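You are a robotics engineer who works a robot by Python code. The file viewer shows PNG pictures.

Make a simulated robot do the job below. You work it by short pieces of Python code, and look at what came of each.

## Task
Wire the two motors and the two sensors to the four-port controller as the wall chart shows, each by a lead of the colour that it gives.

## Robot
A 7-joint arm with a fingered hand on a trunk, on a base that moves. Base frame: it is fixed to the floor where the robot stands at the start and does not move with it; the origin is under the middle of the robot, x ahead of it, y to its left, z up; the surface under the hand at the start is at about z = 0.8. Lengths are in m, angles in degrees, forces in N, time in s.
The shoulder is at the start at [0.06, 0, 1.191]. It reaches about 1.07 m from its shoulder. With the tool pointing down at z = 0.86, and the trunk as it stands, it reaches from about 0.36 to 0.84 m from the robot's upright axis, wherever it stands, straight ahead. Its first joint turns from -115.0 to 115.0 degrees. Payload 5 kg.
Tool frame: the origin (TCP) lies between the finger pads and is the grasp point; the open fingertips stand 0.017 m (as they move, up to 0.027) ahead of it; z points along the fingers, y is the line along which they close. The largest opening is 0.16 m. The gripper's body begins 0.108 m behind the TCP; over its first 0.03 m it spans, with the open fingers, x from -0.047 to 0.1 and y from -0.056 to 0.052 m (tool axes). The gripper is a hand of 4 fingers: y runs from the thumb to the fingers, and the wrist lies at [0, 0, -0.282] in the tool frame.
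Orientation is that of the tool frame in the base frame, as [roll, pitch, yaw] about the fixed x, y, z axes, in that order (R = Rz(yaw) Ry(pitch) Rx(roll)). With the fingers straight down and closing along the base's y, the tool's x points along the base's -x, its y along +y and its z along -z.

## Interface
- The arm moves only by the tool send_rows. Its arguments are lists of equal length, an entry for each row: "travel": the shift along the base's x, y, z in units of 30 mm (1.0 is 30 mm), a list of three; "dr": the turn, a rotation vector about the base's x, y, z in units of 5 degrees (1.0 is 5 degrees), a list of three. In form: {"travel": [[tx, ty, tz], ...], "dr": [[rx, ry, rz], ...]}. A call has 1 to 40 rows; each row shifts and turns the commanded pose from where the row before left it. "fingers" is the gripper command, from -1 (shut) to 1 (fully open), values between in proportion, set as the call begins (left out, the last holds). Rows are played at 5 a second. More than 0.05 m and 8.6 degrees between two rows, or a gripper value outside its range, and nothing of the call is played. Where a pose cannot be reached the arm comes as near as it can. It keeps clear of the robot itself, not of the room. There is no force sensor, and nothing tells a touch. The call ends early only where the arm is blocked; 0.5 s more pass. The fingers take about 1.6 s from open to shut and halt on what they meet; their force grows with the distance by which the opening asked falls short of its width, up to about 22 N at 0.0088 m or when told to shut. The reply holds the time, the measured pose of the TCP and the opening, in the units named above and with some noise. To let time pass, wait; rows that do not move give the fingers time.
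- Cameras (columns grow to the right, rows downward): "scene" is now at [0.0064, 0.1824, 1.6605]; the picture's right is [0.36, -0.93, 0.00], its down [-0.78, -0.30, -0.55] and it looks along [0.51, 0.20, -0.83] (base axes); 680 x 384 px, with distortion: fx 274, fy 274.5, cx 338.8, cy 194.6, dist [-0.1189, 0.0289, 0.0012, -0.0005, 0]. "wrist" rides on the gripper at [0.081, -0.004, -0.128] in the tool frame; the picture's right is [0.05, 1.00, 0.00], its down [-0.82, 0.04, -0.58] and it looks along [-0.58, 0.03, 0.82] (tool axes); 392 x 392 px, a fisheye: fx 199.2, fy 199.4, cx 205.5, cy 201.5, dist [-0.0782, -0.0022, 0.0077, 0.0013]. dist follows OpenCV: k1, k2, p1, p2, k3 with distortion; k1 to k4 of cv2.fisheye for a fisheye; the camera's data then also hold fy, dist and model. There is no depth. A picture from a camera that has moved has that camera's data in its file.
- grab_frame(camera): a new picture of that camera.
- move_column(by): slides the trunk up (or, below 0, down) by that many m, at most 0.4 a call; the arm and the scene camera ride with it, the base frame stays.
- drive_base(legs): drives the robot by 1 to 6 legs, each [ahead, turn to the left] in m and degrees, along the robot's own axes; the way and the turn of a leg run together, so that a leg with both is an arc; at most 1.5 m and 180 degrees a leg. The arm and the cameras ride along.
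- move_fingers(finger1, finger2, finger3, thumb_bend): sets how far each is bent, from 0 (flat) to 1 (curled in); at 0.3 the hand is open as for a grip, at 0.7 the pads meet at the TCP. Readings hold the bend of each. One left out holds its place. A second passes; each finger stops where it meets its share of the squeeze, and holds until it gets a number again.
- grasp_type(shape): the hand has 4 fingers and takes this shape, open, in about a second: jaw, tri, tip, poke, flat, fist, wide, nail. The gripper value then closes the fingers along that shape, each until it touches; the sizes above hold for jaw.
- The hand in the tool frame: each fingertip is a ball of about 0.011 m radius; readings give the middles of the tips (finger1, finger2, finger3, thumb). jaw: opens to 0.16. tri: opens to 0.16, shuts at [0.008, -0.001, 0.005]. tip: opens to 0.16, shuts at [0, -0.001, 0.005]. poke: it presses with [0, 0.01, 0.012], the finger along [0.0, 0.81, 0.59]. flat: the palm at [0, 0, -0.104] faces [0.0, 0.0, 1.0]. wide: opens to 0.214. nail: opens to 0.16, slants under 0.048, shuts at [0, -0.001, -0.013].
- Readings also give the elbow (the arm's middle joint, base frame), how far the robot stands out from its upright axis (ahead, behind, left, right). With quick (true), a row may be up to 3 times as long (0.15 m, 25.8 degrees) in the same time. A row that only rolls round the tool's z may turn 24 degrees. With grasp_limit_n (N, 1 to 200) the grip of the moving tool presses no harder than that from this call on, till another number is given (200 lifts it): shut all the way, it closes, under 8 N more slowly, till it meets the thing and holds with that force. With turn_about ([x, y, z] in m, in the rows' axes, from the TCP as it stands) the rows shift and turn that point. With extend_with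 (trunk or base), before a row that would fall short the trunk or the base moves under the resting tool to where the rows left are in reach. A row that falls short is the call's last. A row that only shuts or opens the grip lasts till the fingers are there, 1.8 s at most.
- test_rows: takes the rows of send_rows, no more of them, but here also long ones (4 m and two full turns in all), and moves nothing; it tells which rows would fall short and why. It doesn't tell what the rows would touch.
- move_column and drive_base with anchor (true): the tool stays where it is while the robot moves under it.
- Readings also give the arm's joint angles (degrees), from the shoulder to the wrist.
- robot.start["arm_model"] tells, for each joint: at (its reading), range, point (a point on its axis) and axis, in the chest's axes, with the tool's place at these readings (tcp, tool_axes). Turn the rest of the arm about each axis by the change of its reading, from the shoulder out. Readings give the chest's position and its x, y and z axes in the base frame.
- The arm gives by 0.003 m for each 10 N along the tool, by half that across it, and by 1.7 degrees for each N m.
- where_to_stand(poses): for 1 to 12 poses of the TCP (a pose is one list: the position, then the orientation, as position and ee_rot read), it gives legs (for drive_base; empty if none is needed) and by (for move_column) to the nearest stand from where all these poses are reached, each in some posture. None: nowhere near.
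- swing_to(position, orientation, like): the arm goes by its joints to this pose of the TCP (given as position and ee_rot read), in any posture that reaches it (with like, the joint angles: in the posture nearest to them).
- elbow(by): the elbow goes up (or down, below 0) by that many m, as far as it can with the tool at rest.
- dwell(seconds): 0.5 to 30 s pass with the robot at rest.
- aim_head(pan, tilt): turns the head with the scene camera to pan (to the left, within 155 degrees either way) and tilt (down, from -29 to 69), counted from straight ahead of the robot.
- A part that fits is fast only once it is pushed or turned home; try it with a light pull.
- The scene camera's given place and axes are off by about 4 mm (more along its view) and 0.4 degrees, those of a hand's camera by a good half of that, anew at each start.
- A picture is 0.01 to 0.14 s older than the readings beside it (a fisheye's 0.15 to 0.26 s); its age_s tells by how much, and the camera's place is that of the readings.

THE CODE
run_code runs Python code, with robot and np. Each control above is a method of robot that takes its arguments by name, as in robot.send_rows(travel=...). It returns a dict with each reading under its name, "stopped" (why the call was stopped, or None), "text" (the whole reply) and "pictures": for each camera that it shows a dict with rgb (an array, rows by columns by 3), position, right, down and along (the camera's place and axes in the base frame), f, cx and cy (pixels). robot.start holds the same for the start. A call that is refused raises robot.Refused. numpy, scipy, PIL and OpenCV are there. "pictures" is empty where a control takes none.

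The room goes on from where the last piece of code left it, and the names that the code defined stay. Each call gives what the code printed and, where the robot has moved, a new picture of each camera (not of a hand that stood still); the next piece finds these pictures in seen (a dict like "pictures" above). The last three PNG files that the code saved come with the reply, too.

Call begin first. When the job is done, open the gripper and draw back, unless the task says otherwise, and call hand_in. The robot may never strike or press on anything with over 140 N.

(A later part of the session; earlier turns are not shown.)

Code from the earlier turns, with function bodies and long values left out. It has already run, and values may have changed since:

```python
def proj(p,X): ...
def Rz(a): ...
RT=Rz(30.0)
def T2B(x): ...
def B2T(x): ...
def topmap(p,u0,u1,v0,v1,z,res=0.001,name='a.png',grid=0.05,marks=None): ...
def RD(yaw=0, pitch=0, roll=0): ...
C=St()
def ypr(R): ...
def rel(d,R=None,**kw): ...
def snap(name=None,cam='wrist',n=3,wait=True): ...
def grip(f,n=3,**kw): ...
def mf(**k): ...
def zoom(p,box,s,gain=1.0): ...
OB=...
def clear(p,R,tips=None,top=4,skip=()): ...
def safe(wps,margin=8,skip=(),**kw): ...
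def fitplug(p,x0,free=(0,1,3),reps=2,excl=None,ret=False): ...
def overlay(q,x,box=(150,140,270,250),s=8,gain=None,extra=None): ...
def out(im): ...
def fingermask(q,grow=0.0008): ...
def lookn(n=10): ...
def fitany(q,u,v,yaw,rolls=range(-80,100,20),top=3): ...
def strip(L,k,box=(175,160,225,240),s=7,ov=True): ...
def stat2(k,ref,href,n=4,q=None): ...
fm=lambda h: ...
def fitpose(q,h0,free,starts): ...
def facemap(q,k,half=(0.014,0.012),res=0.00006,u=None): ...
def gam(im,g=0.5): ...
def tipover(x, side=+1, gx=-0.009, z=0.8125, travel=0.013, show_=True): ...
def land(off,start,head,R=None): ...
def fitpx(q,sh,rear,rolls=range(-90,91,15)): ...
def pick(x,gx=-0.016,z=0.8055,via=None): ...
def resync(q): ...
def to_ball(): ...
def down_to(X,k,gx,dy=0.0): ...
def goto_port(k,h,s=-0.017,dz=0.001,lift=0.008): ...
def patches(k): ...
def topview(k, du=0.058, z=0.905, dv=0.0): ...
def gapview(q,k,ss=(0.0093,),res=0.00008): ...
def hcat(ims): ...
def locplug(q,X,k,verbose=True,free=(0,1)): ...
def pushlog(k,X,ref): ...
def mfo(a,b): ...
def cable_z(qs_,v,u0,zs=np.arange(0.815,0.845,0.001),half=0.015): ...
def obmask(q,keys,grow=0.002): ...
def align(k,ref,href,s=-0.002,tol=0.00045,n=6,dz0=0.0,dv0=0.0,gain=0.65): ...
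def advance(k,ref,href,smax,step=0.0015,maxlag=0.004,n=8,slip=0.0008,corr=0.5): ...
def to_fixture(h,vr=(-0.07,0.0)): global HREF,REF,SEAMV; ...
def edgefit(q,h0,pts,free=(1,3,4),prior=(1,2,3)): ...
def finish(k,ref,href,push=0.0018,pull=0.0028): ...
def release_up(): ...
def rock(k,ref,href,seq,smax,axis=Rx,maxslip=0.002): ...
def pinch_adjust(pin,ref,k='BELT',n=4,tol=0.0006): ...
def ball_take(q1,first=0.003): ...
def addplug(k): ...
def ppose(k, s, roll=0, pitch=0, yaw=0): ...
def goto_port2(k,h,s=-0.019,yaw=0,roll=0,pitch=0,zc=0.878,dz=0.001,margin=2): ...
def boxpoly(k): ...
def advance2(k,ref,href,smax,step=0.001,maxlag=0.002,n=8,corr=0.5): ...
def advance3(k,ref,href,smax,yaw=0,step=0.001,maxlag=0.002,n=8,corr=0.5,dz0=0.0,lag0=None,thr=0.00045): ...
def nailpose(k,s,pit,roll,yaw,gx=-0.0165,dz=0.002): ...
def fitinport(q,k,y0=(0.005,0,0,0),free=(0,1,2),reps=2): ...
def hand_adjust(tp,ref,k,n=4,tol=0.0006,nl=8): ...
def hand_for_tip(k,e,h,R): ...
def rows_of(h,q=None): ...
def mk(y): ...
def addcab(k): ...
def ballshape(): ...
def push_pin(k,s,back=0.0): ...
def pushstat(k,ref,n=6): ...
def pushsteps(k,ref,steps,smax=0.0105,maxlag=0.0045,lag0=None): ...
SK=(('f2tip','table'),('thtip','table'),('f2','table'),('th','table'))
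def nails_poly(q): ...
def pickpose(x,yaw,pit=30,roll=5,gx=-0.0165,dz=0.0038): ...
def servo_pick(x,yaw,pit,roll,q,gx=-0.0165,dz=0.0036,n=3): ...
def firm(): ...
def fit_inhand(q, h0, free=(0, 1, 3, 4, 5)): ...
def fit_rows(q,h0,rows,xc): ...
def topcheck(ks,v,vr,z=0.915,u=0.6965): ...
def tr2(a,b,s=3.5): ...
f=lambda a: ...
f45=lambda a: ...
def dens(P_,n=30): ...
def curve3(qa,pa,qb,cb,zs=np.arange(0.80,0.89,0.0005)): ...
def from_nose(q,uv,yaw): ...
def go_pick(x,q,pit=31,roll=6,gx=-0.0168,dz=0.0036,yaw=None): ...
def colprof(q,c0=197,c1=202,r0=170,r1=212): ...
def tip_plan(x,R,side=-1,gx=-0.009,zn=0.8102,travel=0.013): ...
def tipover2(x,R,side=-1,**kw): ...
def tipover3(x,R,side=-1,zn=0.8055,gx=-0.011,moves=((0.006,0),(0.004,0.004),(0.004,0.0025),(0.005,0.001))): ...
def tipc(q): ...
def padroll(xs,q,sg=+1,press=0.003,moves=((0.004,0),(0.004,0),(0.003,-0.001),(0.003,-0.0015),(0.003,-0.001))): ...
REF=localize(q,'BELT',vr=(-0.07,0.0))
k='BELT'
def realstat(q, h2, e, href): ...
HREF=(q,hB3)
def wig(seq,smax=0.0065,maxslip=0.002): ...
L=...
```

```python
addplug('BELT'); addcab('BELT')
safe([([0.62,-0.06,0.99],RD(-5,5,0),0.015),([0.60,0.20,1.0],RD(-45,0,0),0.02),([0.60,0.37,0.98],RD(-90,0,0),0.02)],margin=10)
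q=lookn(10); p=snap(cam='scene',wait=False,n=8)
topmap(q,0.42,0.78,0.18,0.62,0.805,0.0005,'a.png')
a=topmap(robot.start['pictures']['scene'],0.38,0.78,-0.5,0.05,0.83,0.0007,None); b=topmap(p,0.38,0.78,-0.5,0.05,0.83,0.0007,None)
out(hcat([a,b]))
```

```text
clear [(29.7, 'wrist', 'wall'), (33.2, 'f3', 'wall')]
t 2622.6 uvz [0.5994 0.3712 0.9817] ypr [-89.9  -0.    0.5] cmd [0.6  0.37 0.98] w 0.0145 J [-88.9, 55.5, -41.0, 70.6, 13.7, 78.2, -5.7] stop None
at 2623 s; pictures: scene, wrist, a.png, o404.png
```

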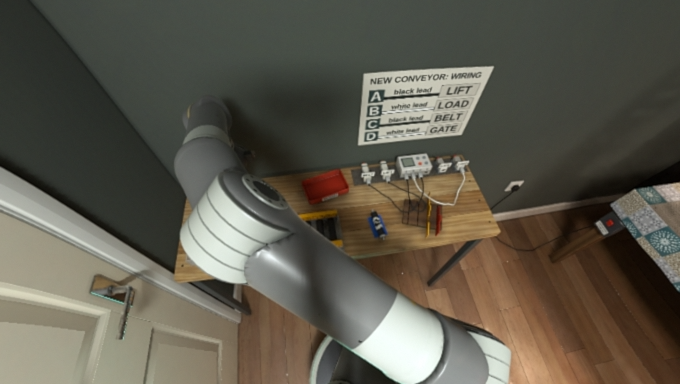

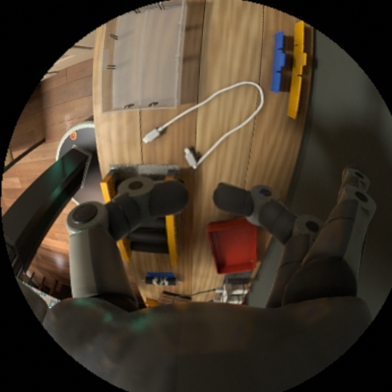

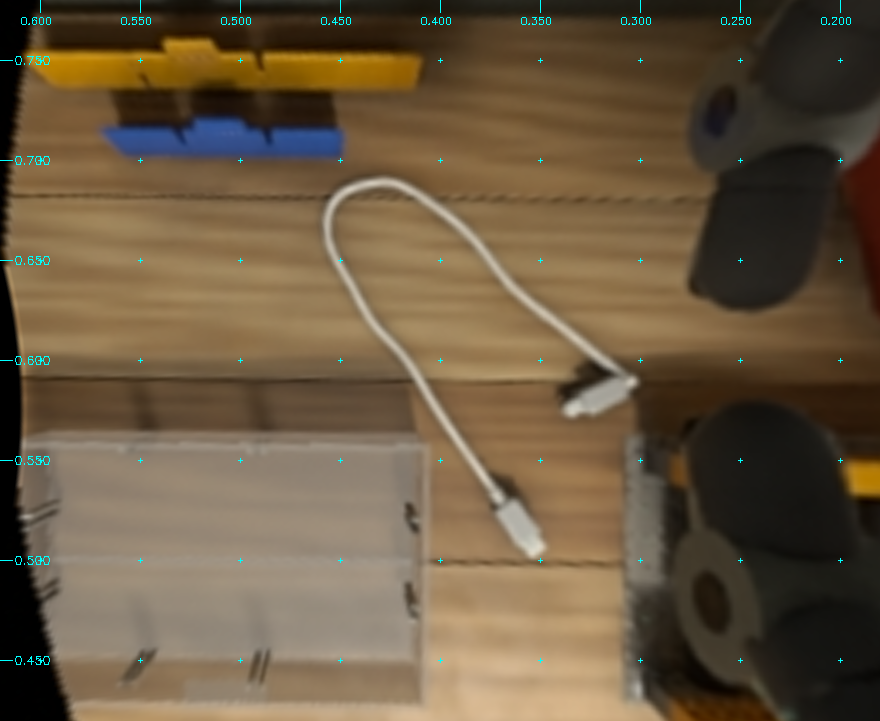

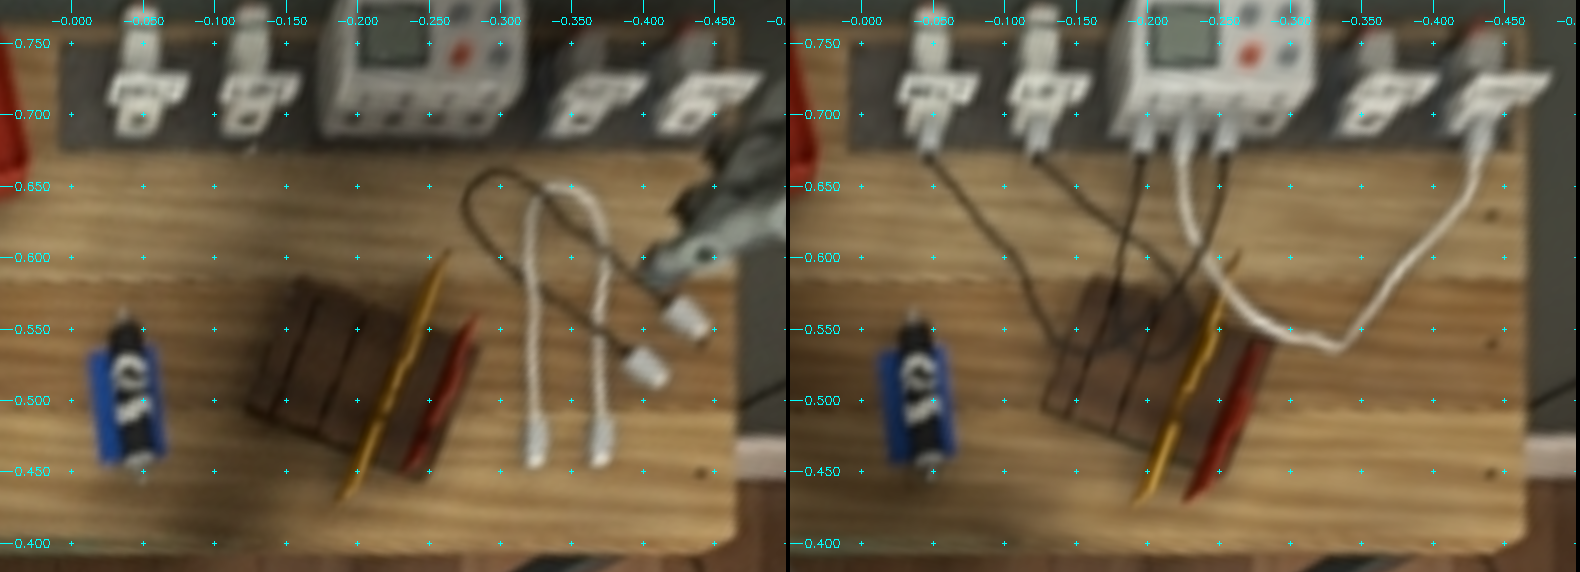

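```python
safe([([0.555,0.325,0.90],RD(-90,0,0),0.012)],margin=8)
q=lookn(12)
out(zoom(q,(130,90,270,200),10,1.3))
```

```text
clear [(41.3, 'f3', 'wall'), (41.4, 'f1', 'wall')]
t 2625.2 uvz [0.5565 0.3267 0.8995] ypr [-89.8   0.3   0.3] cmd [0.555 0.325 0.9  ] w 0.0145 J [-91.5, 54.3, -39.0, 87.8, 23.2, 61.1, -7.3] stop None
at 2626 s; pictures: scene, wrist, o405.png
```

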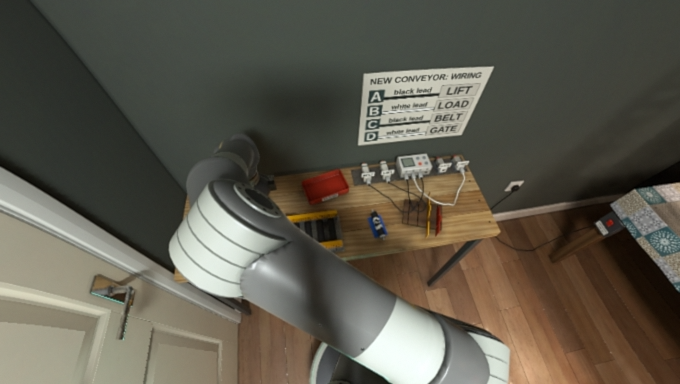

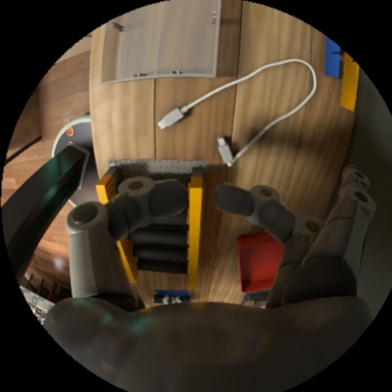

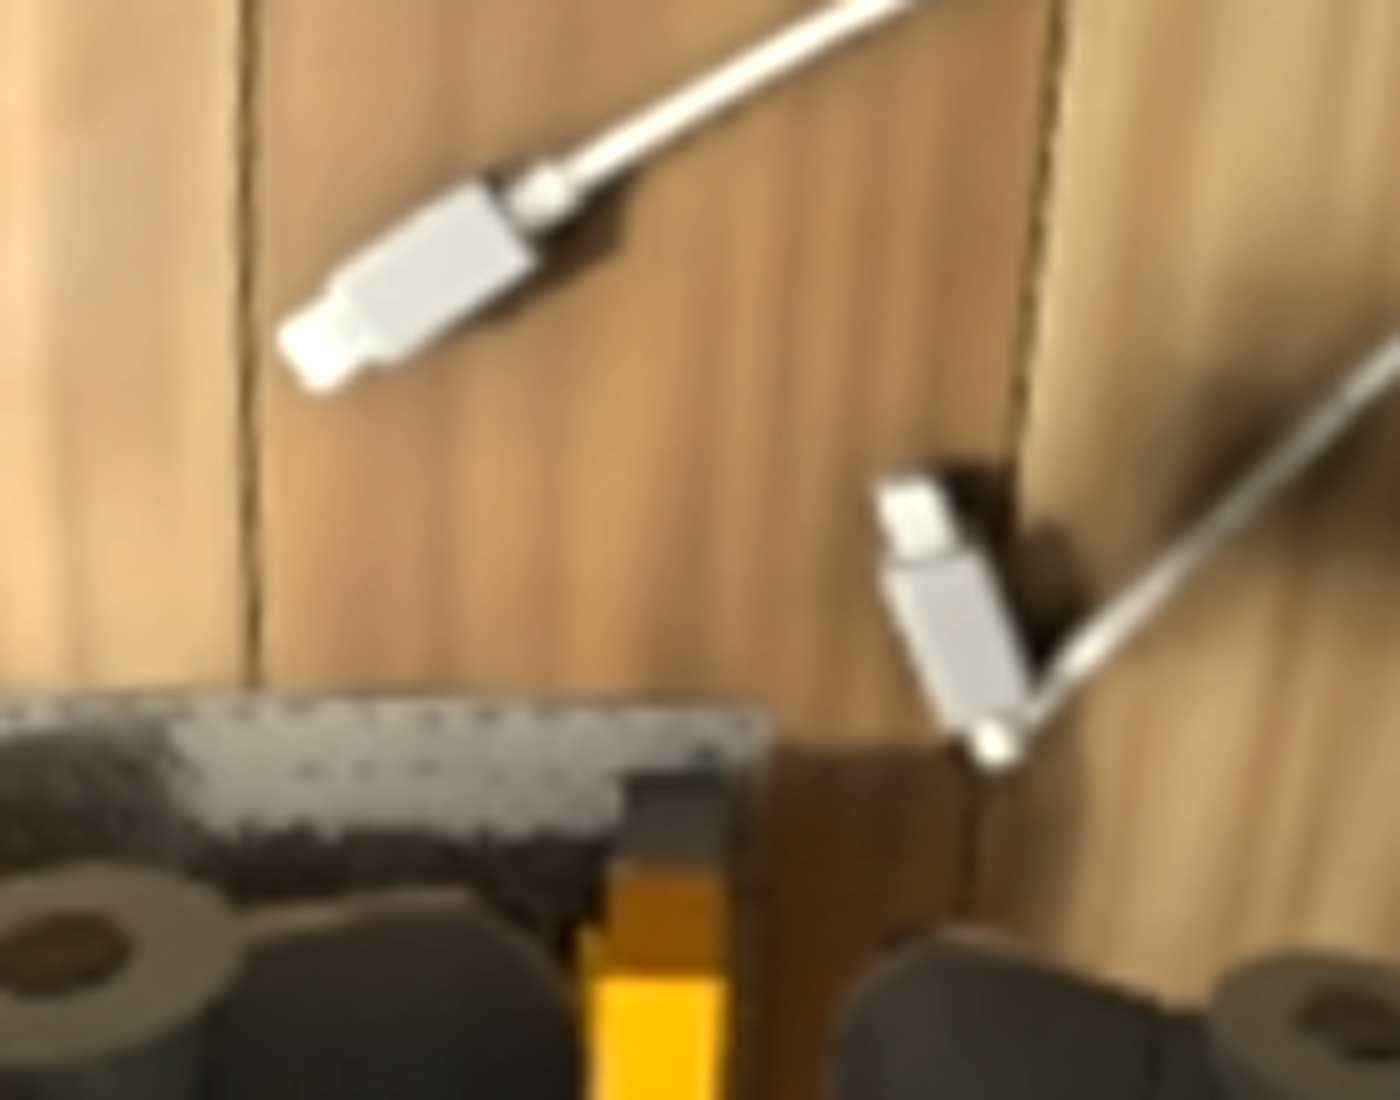

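```python
xW1=fitpx(q,[130+362/10,90+320/10],[130+508/10,90+222/10],rolls=(0,-90)); xW2=fitpx(q,[130+930/10,90+562/10],[130+990/10,90+715/10],rolls=(0,-90,-45,45))
out(hcat([overlay(q,xW1,box=(152,100,195,135),s=10),overlay(q,xW2,box=(208,130,245,172),s=10)]))
TT=np.array(C.last['fingertips'])
for dy in range(-50,51,10):
    for roll in (6,12):
        p,R=pickpose(xW1,xW1[3]+dy,31,roll); print(dy,round(xW1[3]+dy),roll,clear(p,R,skip=SK,top=3))
```

```text
6.2 [   0.5125    0.356     0.8056 -144.7486    0.        0.    ]
7.2 [   0.513     0.356     0.8065 -144.0295    0.      -90.    ]
9.6 [   0.5796    0.3301    0.8065 -246.4794    0.      -90.    ]
11.4 [   0.5802    0.3294    0.8056 -246.4511    0.        0.    ]
20.7 [   0.5798    0.3273    0.8085 -241.1411    0.       45.    ]
-50 -195 6 [(-37.0, 'f1', 'conv'), (-19.7, 'th', 'clear'), (-16.5, 'f3', 'conv')]
-50 -195 12 [(-34.4, 'f1', 'conv'), (-21.9, 'th', 'clear'), (-4.0, 'f3', 'conv')]
-40 -185 6 [(-22.9, 'f1', 'conv'), (-20.4, 'th', 'clear'), (-16.5, 'f3', 'conv')]
-40 -185 12 [(-26.3, 'th', 'clear'), (-22.7, 'f1', 'conv'), (-4.0, 'f3', 'conv')]
-30 -175 6 [(-22.2, 'th', 'clear'), (-16.5, 'f3', 'conv'), (-1.0, 'f1', 'conv')]
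-30 -175 12 [(-26.3, 'th', 'clear'), (-4.0, 'f3', 'conv'), (-1.2, 'f1', 'conv')]
-20 -165 6 [(-23.2, 'th', 'clear'), (-16.5, 'f3', 'conv'), (6.7, 'f2', 'conv')]
-20 -165 12 [(-26.3, 'th', 'clear'), (-4.0, 'f3', 'conv'), (6.9, 'thtip', 'clear')]
-10 -155 6 [(-22.6, 'th', 'clear'), (-10.2, 'f3', 'conv'), (7.8, 'thtip', 'clear')]
-10 -155 12 [(-26.3, 'th', 'clear'), (-4.0, 'f3', 'conv'), (7.0, 'thtip', 'clear')]
0 -145 6 [(-20.5, 'th', 'clear'), (8.6, 'thtip', 'clear'), (9.1, 'f3', 'conv')]
0 -145 12 [(-26.3, 'th', 'clear'), (7.9, 'f3', 'conv'), (7.9, 'thtip', 'clear')]
10 -135 6 [(-20.4, 'th', 'clear'), (9.7, 'f1', 'table'), (10.1, 'thtip', 'clear')]
10 -135 12 [(-25.0, 'th', 'clear'), (9.5, 'thtip', 'clear'), (22.6, 'f1', 'table')]
20 -125 6 [(-18.2, 'th', 'clear'), (9.7, 'f1', 'table'), (12.2, 'thtip', 'clear')]
20 -125 12 [(-21.8, 'th', 'clear'), (11.7, 'thtip', 'clear'), (13.5, 'cam', 'clear')]
30 -115 6 [(-15.5, 'th', 'clear'), (9.7, 'f1', 'table'), (13.6, 'cam', 'clear')]
30 -115 12 [(-18.8, 'th', 'clear'), (11.5, 'cam', 'clear'), (14.5, 'thtip', 'clear')]
40 -105 6 [(-10.3, 'th', 'clear'), (9.7, 'f1', 'table'), (13.6, 'cam', 'clear')]
40 -105 12 [(-15.5, 'th', 'clear'), (11.5, 'cam', 'clear'), (17.7, 'thtip', 'clear')]
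50 -95 6 [(-3.3, 'th', 'clear'), (9.7, 'f1', 'table'), (13.6, 'cam', 'clear')]
50 -95 12 [(-8.7, 'th', 'clear'), (11.5, 'cam', 'clear'), (16.8, 'f2', 'clear')]
at 2626 s; pictures: o406.png
```

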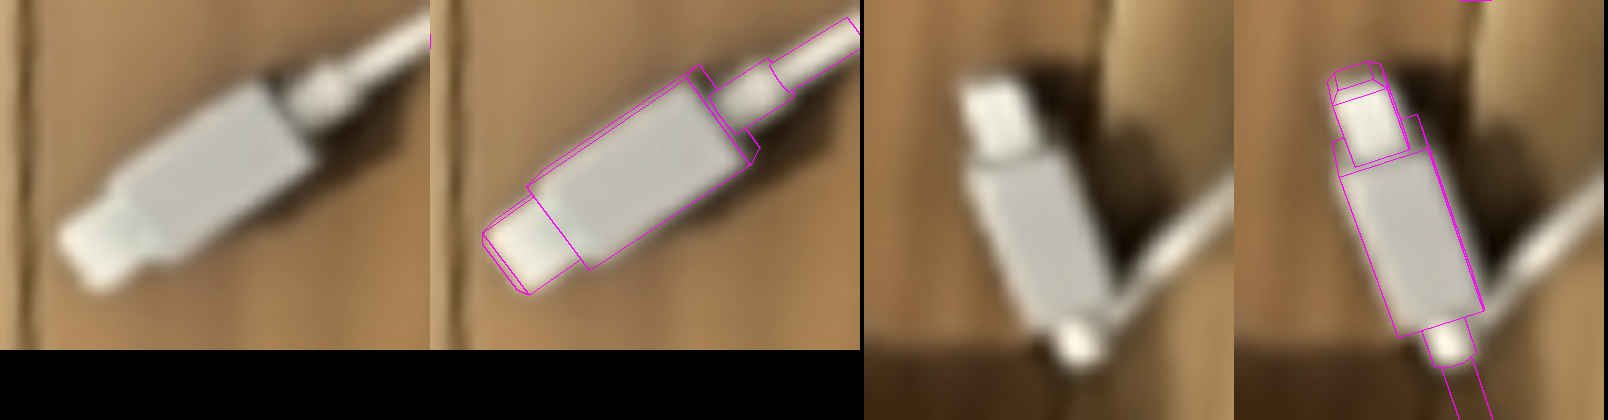

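```python
OB['W2']=(xW2[:3]+Rz(xW2[3])@[-0.01,0,0],np.array([0.02,0.0054,0.0063]),xW2[3])
for hd in (-130,-115,-100,-85):
    print('heading',hd)
    for u in (0.48,0.50,0.52,0.54,0.60,0.62):
        row=[]
        for v in (0.325,0.335,0.345,0.36,0.38):
            p,R=pickpose(np.array([u,v,0.8056,hd,0,0]),hd,31,6); c=clear(p,R,skip=SK,top=1)[0]; row.append('%5.1f %s-%s'%c)
        print(u,' | '.join('%-18s'%r for r in row))
print()
for dy in (-40,-20,0,20,40,140,160,180,200):
    res=[]
    for pit in (-15,0,15):
      for roll in (0,5):
        p,R=pickpose(xW1,xW1[3]+dy-(360 if xW1[3]+dy>30 else 0),pit,roll,gx=-0.011); res.append((clear(p,R,skip=SK,top=1)[0],pit,roll))
    print(dy,round(xW1[3]+dy),sorted(res,reverse=True)[:2])
```

```text
heading -130
0.48  -4.8 th-clear     | -10.5 th-clear     | -15.5 th-clear     | -21.8 th-clear     | -30.2 th-clear    
0.5  -4.8 th-clear     | -10.5 th-clear     | -15.5 th-clear     | -21.8 th-clear     | -30.2 th-clear    
0.52  -4.8 th-clear     | -10.5 th-clear     | -15.5 th-clear     | -21.8 th-clear     | -30.2 th-clear    
0.54  -4.8 th-clear     | -10.5 th-clear     | -15.5 th-clear     | -21.8 th-clear     | -30.2 th-clear    
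0.6  -4.4 th-clear     |  -9.3 th-clear     | -10.4 th-clear     | -10.4 th-clear     | -10.4 th-clear    
0.62   5.6 cam-gauges   |   5.6 cam-gauges   |   5.6 cam-gauges   |   5.6 cam-gauges   |   5.6 cam-gauges  
heading -115
0.48   1.5 th-clear     |  -5.5 th-clear     | -11.8 th-clear     | -15.4 th-clear     | -24.3 th-clear    
0.5   0.2 th-clear     |  -6.3 th-clear     | -12.2 th-clear     | -20.4 th-clear     | -29.4 th-clear    
0.52   0.2 th-clear     |  -6.3 th-clear     | -12.2 th-clear     | -20.4 th-clear     | -29.4 th-clear    
0.54  -0.5 f2tip-W2     |  -6.3 th-clear     | -12.2 th-clear     | -20.4 th-clear     | -29.4 th-clear    
0.6   0.2 th-clear     |  -6.3 th-clear     | -12.2 th-clear     | -20.4 th-clear     | -20.5 th-clear    
0.62   0.6 th-clear     |  -4.8 th-clear     |  -8.1 th-clear     |  -8.1 th-clear     |  -8.1 th-clear    
heading -100
0.48   9.7 f1-table     |   9.7 f1-table     |   5.2 f1-clear     |  -1.9 th-clear     | -15.3 th-clear    
0.5   9.7 f1-table     |   3.0 th-clear     |  -4.3 th-clear     | -15.5 th-clear     | -25.3 th-clear    
0.52   8.8 f2-W2        |   2.7 th-clear     |  -4.3 th-clear     | -15.5 th-clear     | -25.3 th-clear    
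0.54   2.1 f2-W2        |   2.7 th-clear     |  -4.3 th-clear     | -15.5 th-clear     | -25.3 th-clear    
0.6   0.2 thtip-W2     |   2.7 th-clear     |  -4.3 th-clear     | -15.5 th-clear     | -25.3 th-clear    
0.62   7.1 th-W2        |   2.7 th-clear     |  -4.3 th-clear     | -15.5 th-clear     | -16.8 th-clear    
heading -85
0.48  -2.7 f1-clear     |  -7.2 f1-clear     |  -7.2 f1-clear     |  -7.2 f1-clear     | -14.3 f2-clear    
0.5   5.1 f1-clear     |   4.9 f1-clear     |   4.9 f1-clear     |  -1.2 f2-clear     | -14.3 f2-clear    
0.52   9.7 f1-table     |   9.7 f1-table     |   8.8 th-clear     |  -3.5 th-clear     | -16.8 th-clear    
0.54   7.9 f2-W2        |   9.7 f1-table     |   8.8 th-clear     |  -3.5 th-clear     | -16.8 th-clear    
0.6  -3.4 thtip-W2     |   4.8 thtip-W2     |   6.8 f1-gauges2   |  -3.5 th-clear     | -16.8 th-clear    
0.62  -1.7 th-W2        |   0.1 f1-gauges2   |  -8.3 f1-gauges2   | -13.7 f1-gauges2   | -16.8 th-clear    

-40 -185 [((-27.8, 'f1', 'conv'), 15, 5), ((-31.9, 'f3', 'conv'), 0, 5)]
-20 -165 [((-24.7, 'f3', 'conv'), 15, 5), ((-31.9, 'f3', 'conv'), 0, 5)]
0 -145 [((-11.3, 'th', 'clear'), 15, 0), ((-13.3, 'f3', 'conv'), 0, 5)]
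20 -125 [((2.4, 'th', 'clear'), 0, 0), ((1.0, 'f3', 'conv'), -15, 5)]
40 -105 [((15.0, 'f2', 'W2'), 0, 5), ((12.5, 'f2', 'W2'), -15, 5)]
140 -5 [((-16.5, 'th', 'conv'), 0, 5), ((-20.3, 'f3', 'clear'), -15, 0)]
160 15 [((-14.9, 'f1', 'clear'), 0, 5), ((-21.4, 'f1', 'clear'), 15, 0)]
180 35 [((-14.9, 'f3', 'clear'), 0, 5), ((-15.3, 'th', 'conv'), 15, 5)]
200 55 [((-2.5, 'f3', 'clear'), 15, 0), ((-3.4, 'th', 'conv'), 15, 5)]
at 2626 s; pictures: none, as the robot has not moved
```

```python
grip(-0.72,4)
YW=-114; p,R=pickpose(xW1,YW,0,3,gx=-0.011,dz=0.0034); print(p,clear(p,R,skip=SK))
safe([(p+[0,0,0.07],R,0.01),(p+[0,0,0.018],R,0.006)],margin=5,skip=SK)
q=lookn(10); x,rms,fv=fitplug(q,xW1,free=(0,1,3),excl=fingermask(q)); print(x,rms)
out(overlay(q,x,box=(165,145,240,220),s=10))
```

```text
f -0.72 w 0.0196 bend [0.02, 0.7, 0.01, 0.55] tips [[0.0303, 0.1251, -0.0149], [-0.0003, 0.0206, -0.0116], [-0.0301, 0.1252, -0.0148], [0.0002, -0.0236, -0.014]] 
[0.5222 0.362  0.809 ] [(7.8, 'th', 'clear'), (11.2, 'f2', 'W2'), (20.3, 'f3', 'table'), (20.4, 'f1', 'table')]
clear [(14.2, 'th', 'clear'), (23.9, 'thtip', 'clear')]
t 2630.6 uvz [0.5231 0.3641 0.8268] ypr [-113.7    0.2    3.3] cmd [0.5222 0.362  0.827 ] w 0.0196 J [-99.9, 63.2, -42.4, 88.5, 34.9, 54.8, 18.7] stop None
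[   0.5123    0.356     0.8056 -144.2762    0.        0.    ] 17.316418522992986
at 2631 s; pictures: scene, wrist, o407.png
```

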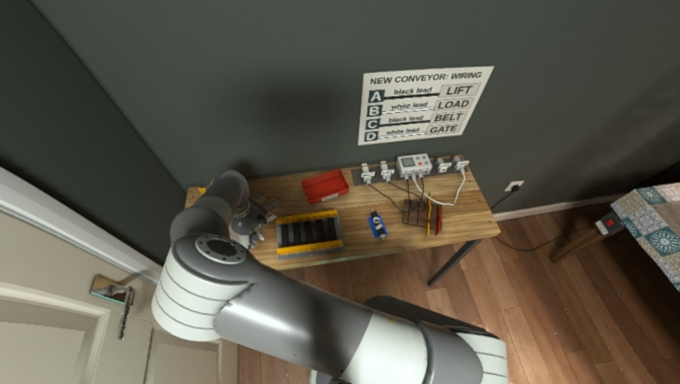

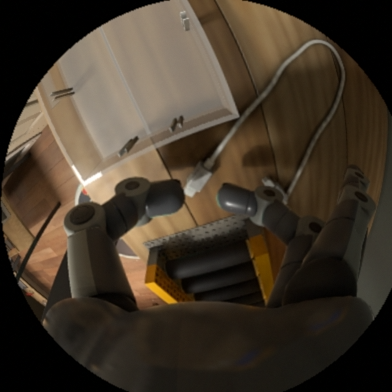

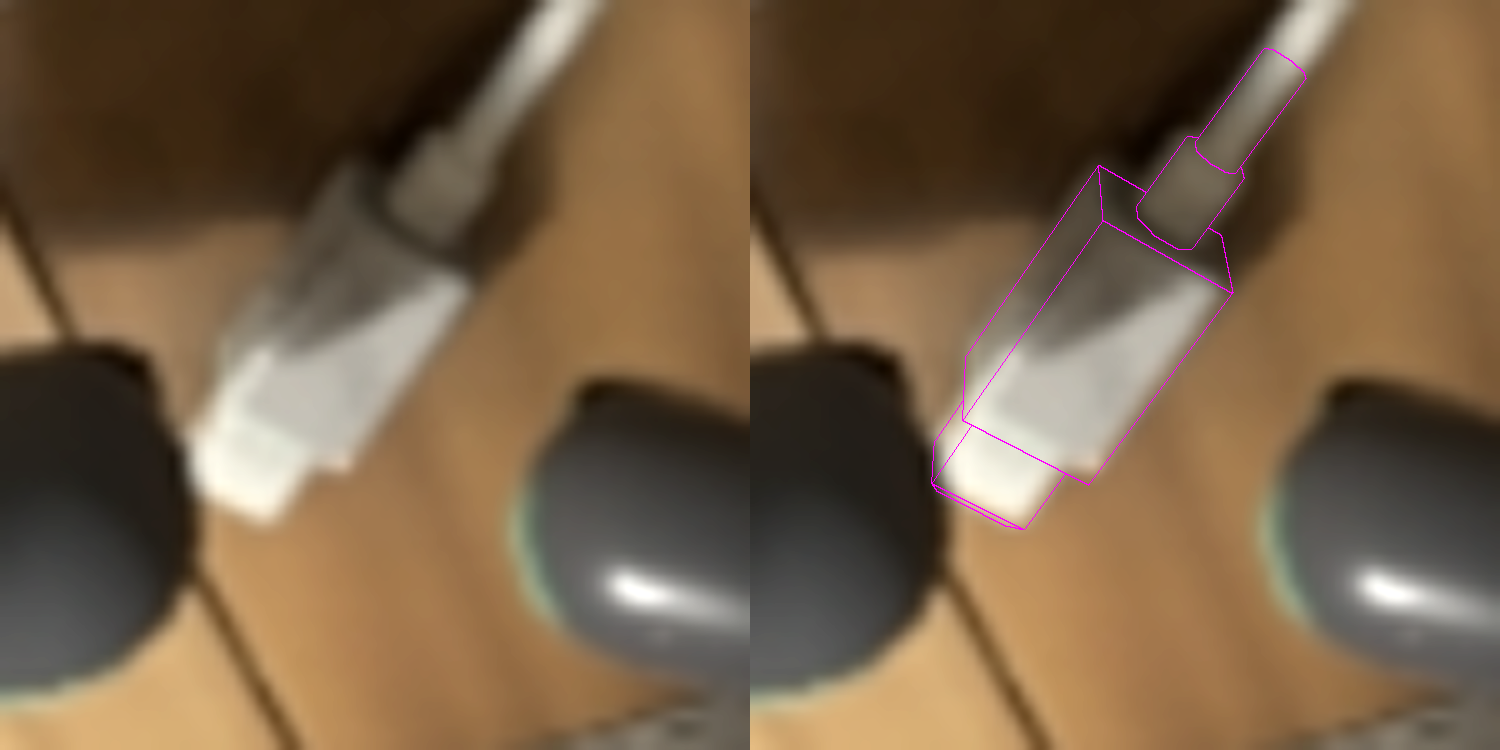

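```python
p,R=pickpose(x,YW,0,3,gx=-0.011,dz=0.0034)
rel(p+[0,0,0.006]-q['hand'][0],step=0.003,verbose=False); q=lookn(3)
rel((p-q['hand'][0])*[0.8,0.8,0.9],step=0.002,verbose=False); q=lookn(4); print(np.round((p-q['hand'][0])*1e3,1))
grip(-1,6,grasp_limit_n=5); qa=lookn(4)
rel([0,0,0.005],step=0.003,verbose=False); mf(finger1=0.0,finger3=0.0); qb_=lookn(4)
out(hcat([zoom(k_,(165,150,240,225),7,1.6) for k_ in (q,qa,qb_)]))
```

```text
[-0.9 -0.7 -1.8]
f -1 w 0.0043 bend [0.2, 0.74, 0.15, 0.59] tips [[0.0305, 0.1031, 0.0011], [-0.0003, 0.0126, -0.0113], [-0.0301, 0.1091, -0.0014], [0.0001, -0.0173, -0.0134]] 
{'finger1': 0.0, 'finger3': 0.0} w 0.1145 bend [0.15, 0.74, 0.16, 0.59] tips [[0.0304, 0.1087, -0.0015], [-0.0003, 0.0126, -0.0113], [-0.0306, 0.1068, -0.0003], [0.0001, -0.0173, -0.0134]]
at 2639 s; pictures: scene, wrist, o408.png
```

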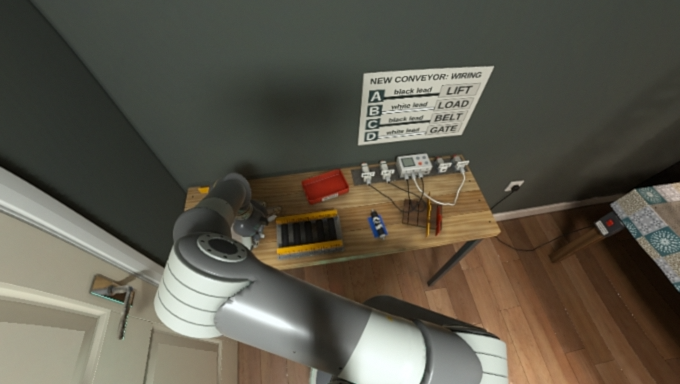

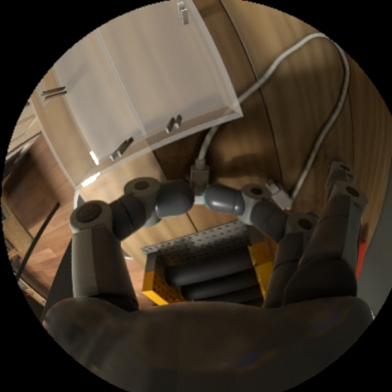

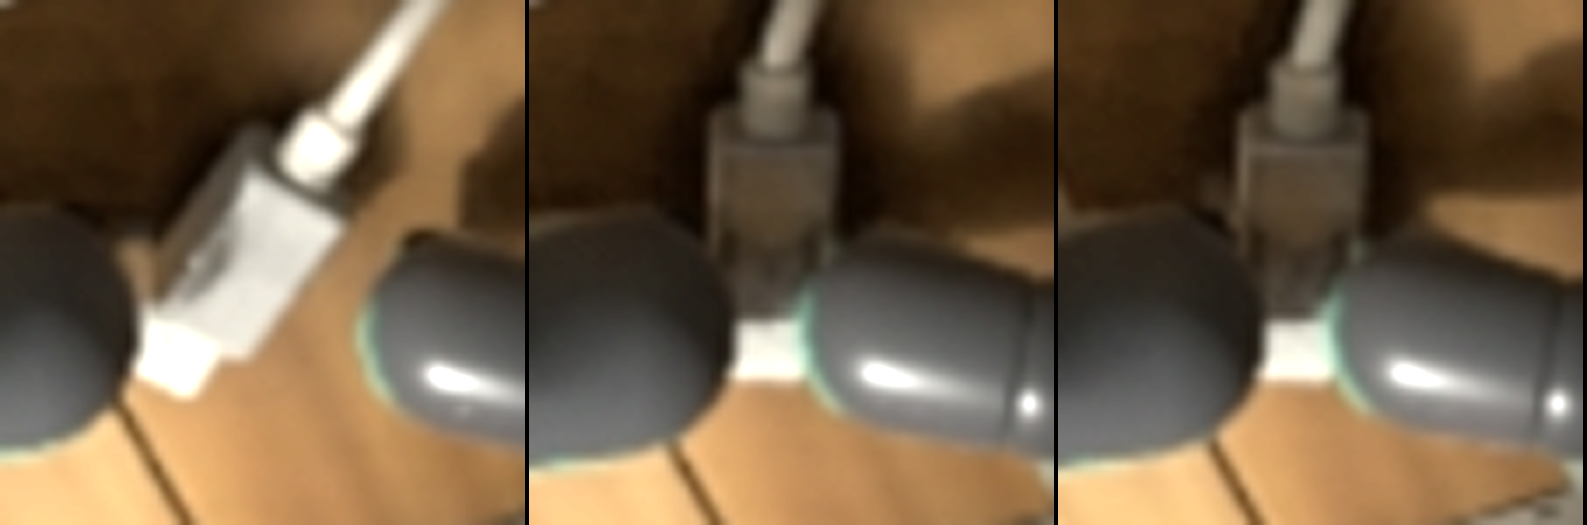

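```python
R=RD(-78,0,3); tgt=np.r_[0.533,0.3315,0.809]+Rz(-78)@[-0.011,0.0008,0]
off=qb_['hand'][0]-B2T(C.p)
safe([(B2T(C.p)+[0,0,0.004],None,0.003),(tgt+[0,0,0.010],R,0.003)],margin=3,skip=SK,dstep=4)
q=lookn(3); rel(tgt+[0,0,0.001]-q['hand'][0],step=0.003,verbose=False); qa=lookn(4)
grip(-0.79,5); qb_=lookn(4)
rel([0,0,0.03],step=0.006,verbose=False); q=lookn(10)
out(hcat([zoom(k_,(165,130,240,225),6,1.6) for k_ in (qa,qb_,q)]))
```

```text
clear [(12.2, 'f3', 'W2'), (14.0, 'th', 'clear')]
t 2641.3 uvz [0.5321 0.3429 0.8184] ypr [-77.7   0.3   3.4] cmd [0.5315 0.3424 0.819 ] w 0.1161 J [-91.4, 58.1, -31.9, 91.6, 29.3, 45.6, -13.7] stop None
f -0.79 w 0.017 bend [0.02, 0.71, 0.02, 0.57] tips [[0.0303, 0.1235, -0.0152], [-0.0002, 0.0191, -0.0118], [-0.0298, 0.1239, -0.0152], [0.0002, -0.0213, -0.0135]]
at 2648 s; pictures: scene, wrist, o409.png
```

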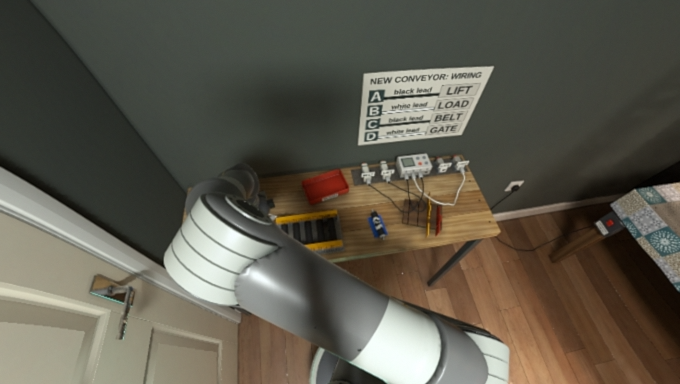

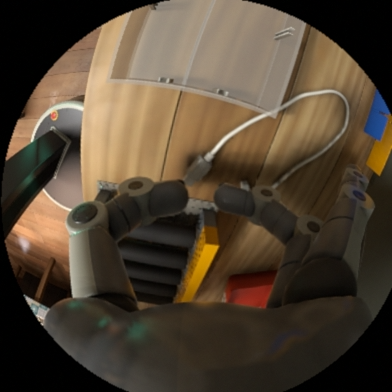

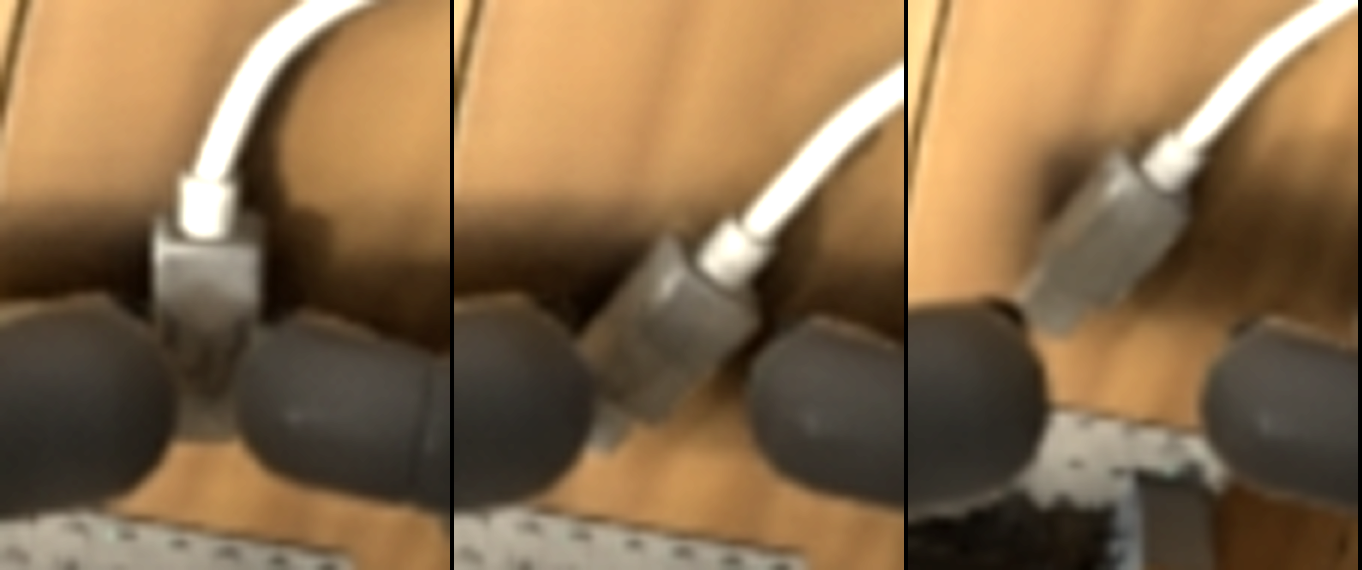

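```python
x=fitpx(q,[165+(1072-908)/6,130+282/6],[165+(1152-908)/6,130+192/6],rolls=(0,-90,-20,20))
out(overlay(q,x,box=(175,145,225,195),s=12))
for yw in (-115,-110,-105,-100,-95,-90):
    for roll in (4,6):
        p,R=pickpose(x,yw,31,roll); print(yw,roll,clear(p,R,skip=SK,top=3))
```

```text
9.6 [   0.5257    0.333     0.8065 -113.0403    0.      -90.    ]
9.8 [   0.5258    0.3326    0.8056 -113.16      0.        0.    ]
9.9 [   0.5256    0.3333    0.8074 -112.8523    0.      -20.    ]
-115 4 [(-3.1, 'th', 'clear'), (4.9, 'f2', 'W2'), (5.4, 'f1', 'table')]
-115 6 [(-4.8, 'th', 'clear'), (6.2, 'f2', 'W2'), (9.7, 'f1', 'table')]
-110 4 [(-0.2, 'th', 'clear'), (5.4, 'f1', 'table'), (6.0, 'f2', 'W2')]
-110 6 [(-2.4, 'th', 'clear'), (7.2, 'f2', 'W2'), (9.7, 'f1', 'table')]
-105 4 [(2.9, 'th', 'clear'), (5.4, 'f1', 'table'), (7.5, 'f2', 'W2')]
-105 6 [(1.1, 'th', 'clear'), (8.7, 'f2', 'W2'), (9.7, 'f1', 'table')]
-100 4 [(5.4, 'f1', 'table'), (6.8, 'th', 'clear'), (9.4, 'f2', 'W2')]
-100 6 [(5.3, 'th', 'clear'), (9.7, 'f1', 'table'), (10.5, 'f2', 'W2')]
-95 4 [(5.4, 'f1', 'table'), (11.4, 'th', 'clear'), (11.6, 'f2', 'W2')]
-95 6 [(9.7, 'f1', 'table'), (10.2, 'th', 'clear'), (12.6, 'f2', 'W2')]
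-90 4 [(5.4, 'f1', 'table'), (14.0, 'f2', 'W2'), (14.2, 'cam', 'clear')]
-90 6 [(9.7, 'f1', 'table'), (13.6, 'cam', 'clear'), (14.7, 'f2', 'W2')]
at 2648 s; pictures: o410.png
```

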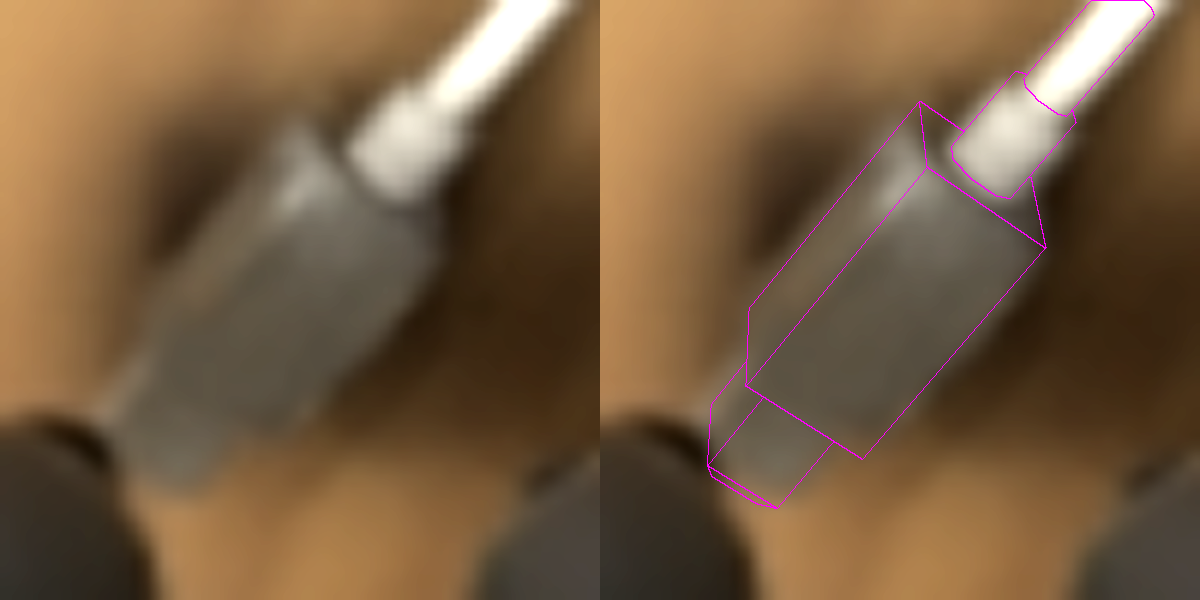

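```python
x=np.array([0.5258,0.3326,0.8056,-113.2,0,0]); YW=-97
p,R=pickpose(x,YW,31,5.5)
safe([(B2T(C.p)+[0,0,0.04],None,0.008),(p+[0,0,0.07],R,0.008),(p+[0,0,0.014],R,0.005)],margin=5,skip=SK)
q=lookn(12); x=fitany(q,x[0],x[1],x[3],rolls=(0,-90))
out(overlay(q,np.r_[x[:2],0.8056,x[3],0,0],box=(175,145,230,205),s=12))
```

```text
clear [(17.6, 'th', 'clear'), (21.4, 'f2', 'W2')]
t 2653.4 uvz [0.5355 0.3487 0.8225] ypr [-96.6  31.3   6. ] cmd [0.5331 0.3477 0.8234] w 0.017 J [-99.7, 81.2, -48.6, 57.7, -0.3, 91.0, 16.2] stop None
13.4 [   0.5264    0.3358    0.8065 -111.6323    0.      -90.    ]
14.4 [   0.5255    0.333     0.8056 -112.4985    0.        0.    ]
at 2654 s; pictures: scene, wrist, o411.png
```

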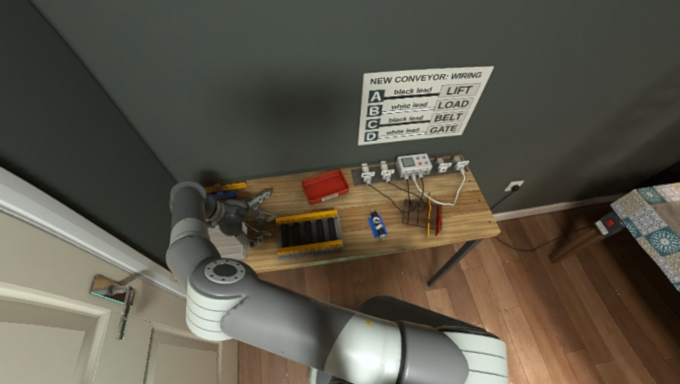

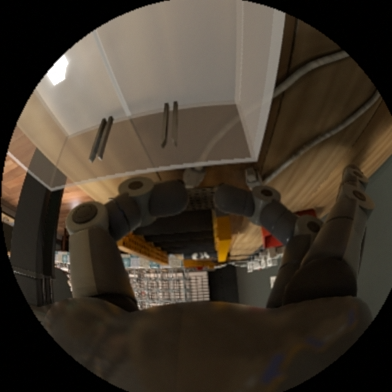

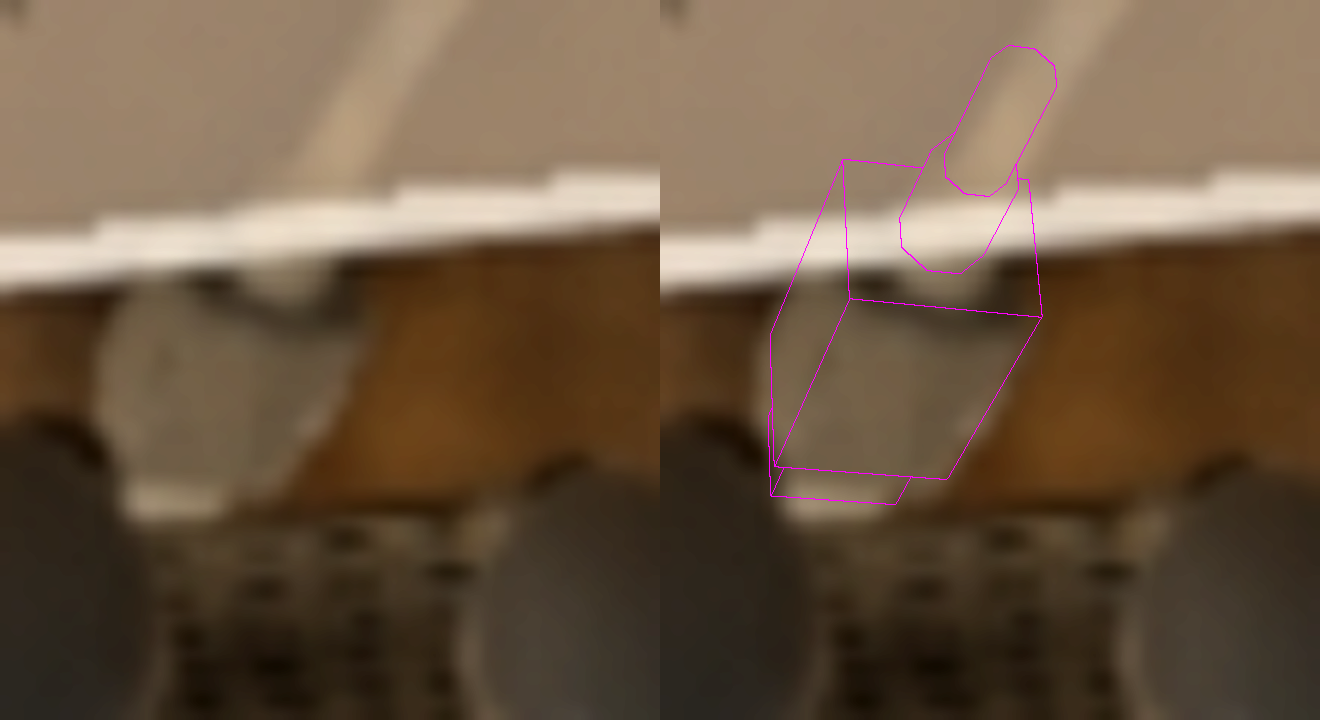

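```python
safe([(B2T(C.p)+[0,0,0.05],None,0.008),([0.525,0.295,0.90],RD(-100,-5,0),0.008)],margin=5,skip=SK)
q=lookn(16); x=fitany(q,x[0],x[1],x[3],rolls=(0,-90,-45,45))
uv=proj(q,T2B(x[:3]))[0].astype(int); b=(uv[0]-20,uv[1]-32,uv[0]+28,uv[1]+16)
out(np.vstack([overlay(q,np.r_[x[:2],0.8056,x[3],0,0],box=b,s=12),overlay(q,np.r_[x[:2],0.8065,x[3],0,90],box=b,s=12)]))
```

```text
clear [(24.3, 'th', 'clear'), (29.9, 'f2', 'W2')]
t 2657.3 uvz [0.5256 0.2958 0.8979] ypr [-99.7  -4.8   0.3] cmd [0.525 0.295 0.9  ] w 0.017 J [-92.6, 48.6, -39.6, 100.9, 34.1, 52.5, -6.3] stop None
7.1 [   0.5248    0.334     0.8056 -113.4247    0.        0.    ]
9.8 [   0.5252    0.3339    0.8065 -112.7043    0.      -90.    ]
16.0 [   0.5247    0.3343    0.8085 -113.5686    0.       45.    ]
at 2658 s; pictures: scene, wrist, o412.png
```

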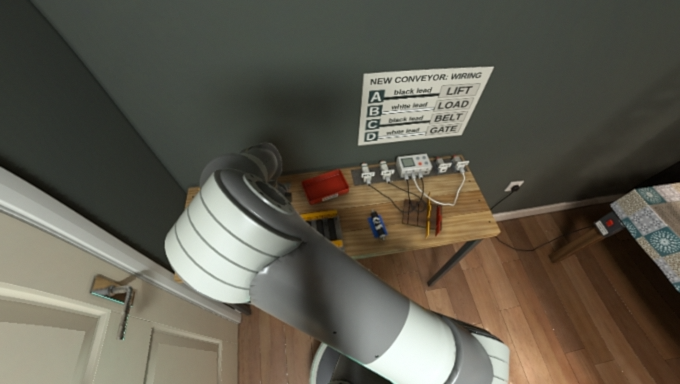

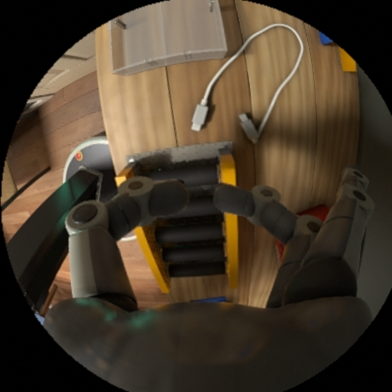

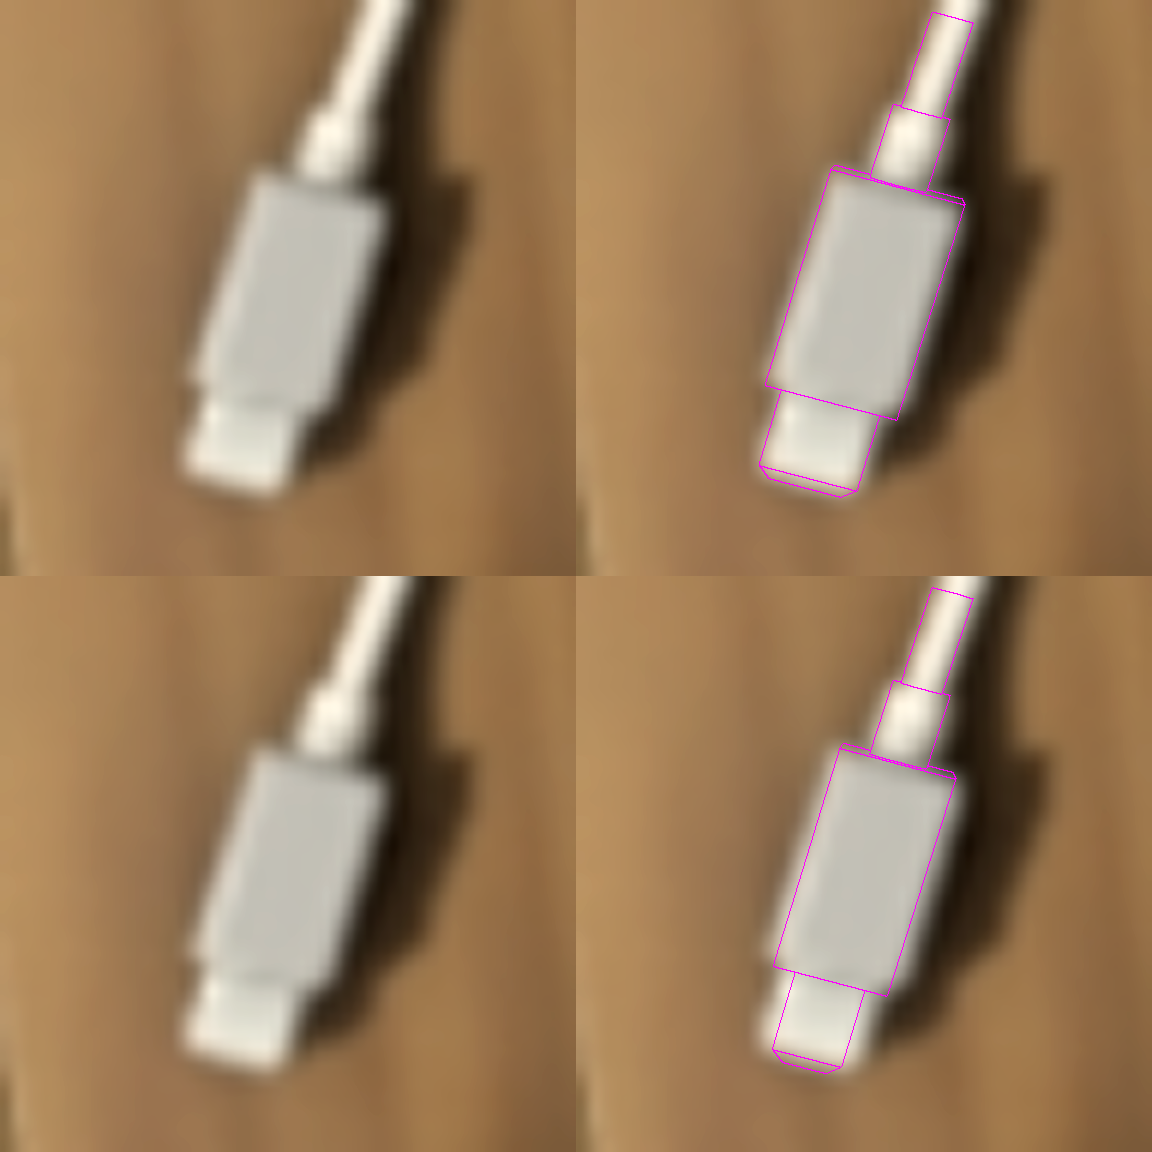

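```python
x=np.array([0.5251,0.3336,0.8056,-113.3,0,0]); YW=-97
p,R=pickpose(x,YW,31,5.5,gx=-0.0168,dz=0.0036)
safe([(p+[0,0,0.075],R,0.008),(p+[0,0,0.014],R,0.005)],margin=5,skip=SK)
q=lookn(4); rel(p+[0,0,0.006]-q['hand'][0],step=0.003,verbose=False); q=lookn(12); print(np.round((p-q['hand'][0])*1e3,1))
out(overlay(q,x,box=(175,160,230,215),s=14))
```

```text
clear [(16.5, 'th', 'clear'), (22.0, 'f2', 'W2')]
t 2662.2 uvz [0.5324 0.3496 0.8219] ypr [-97.   31.2   5.6] cmd [0.5325 0.3489 0.8232] w 0.017 J [-99.6, 81.2, -48.3, 57.4, -0.5, 91.7, 16.2] stop None
[-0.8 -0.3 -5.9]
at 2664 s; pictures: scene, wrist, o413.png
```

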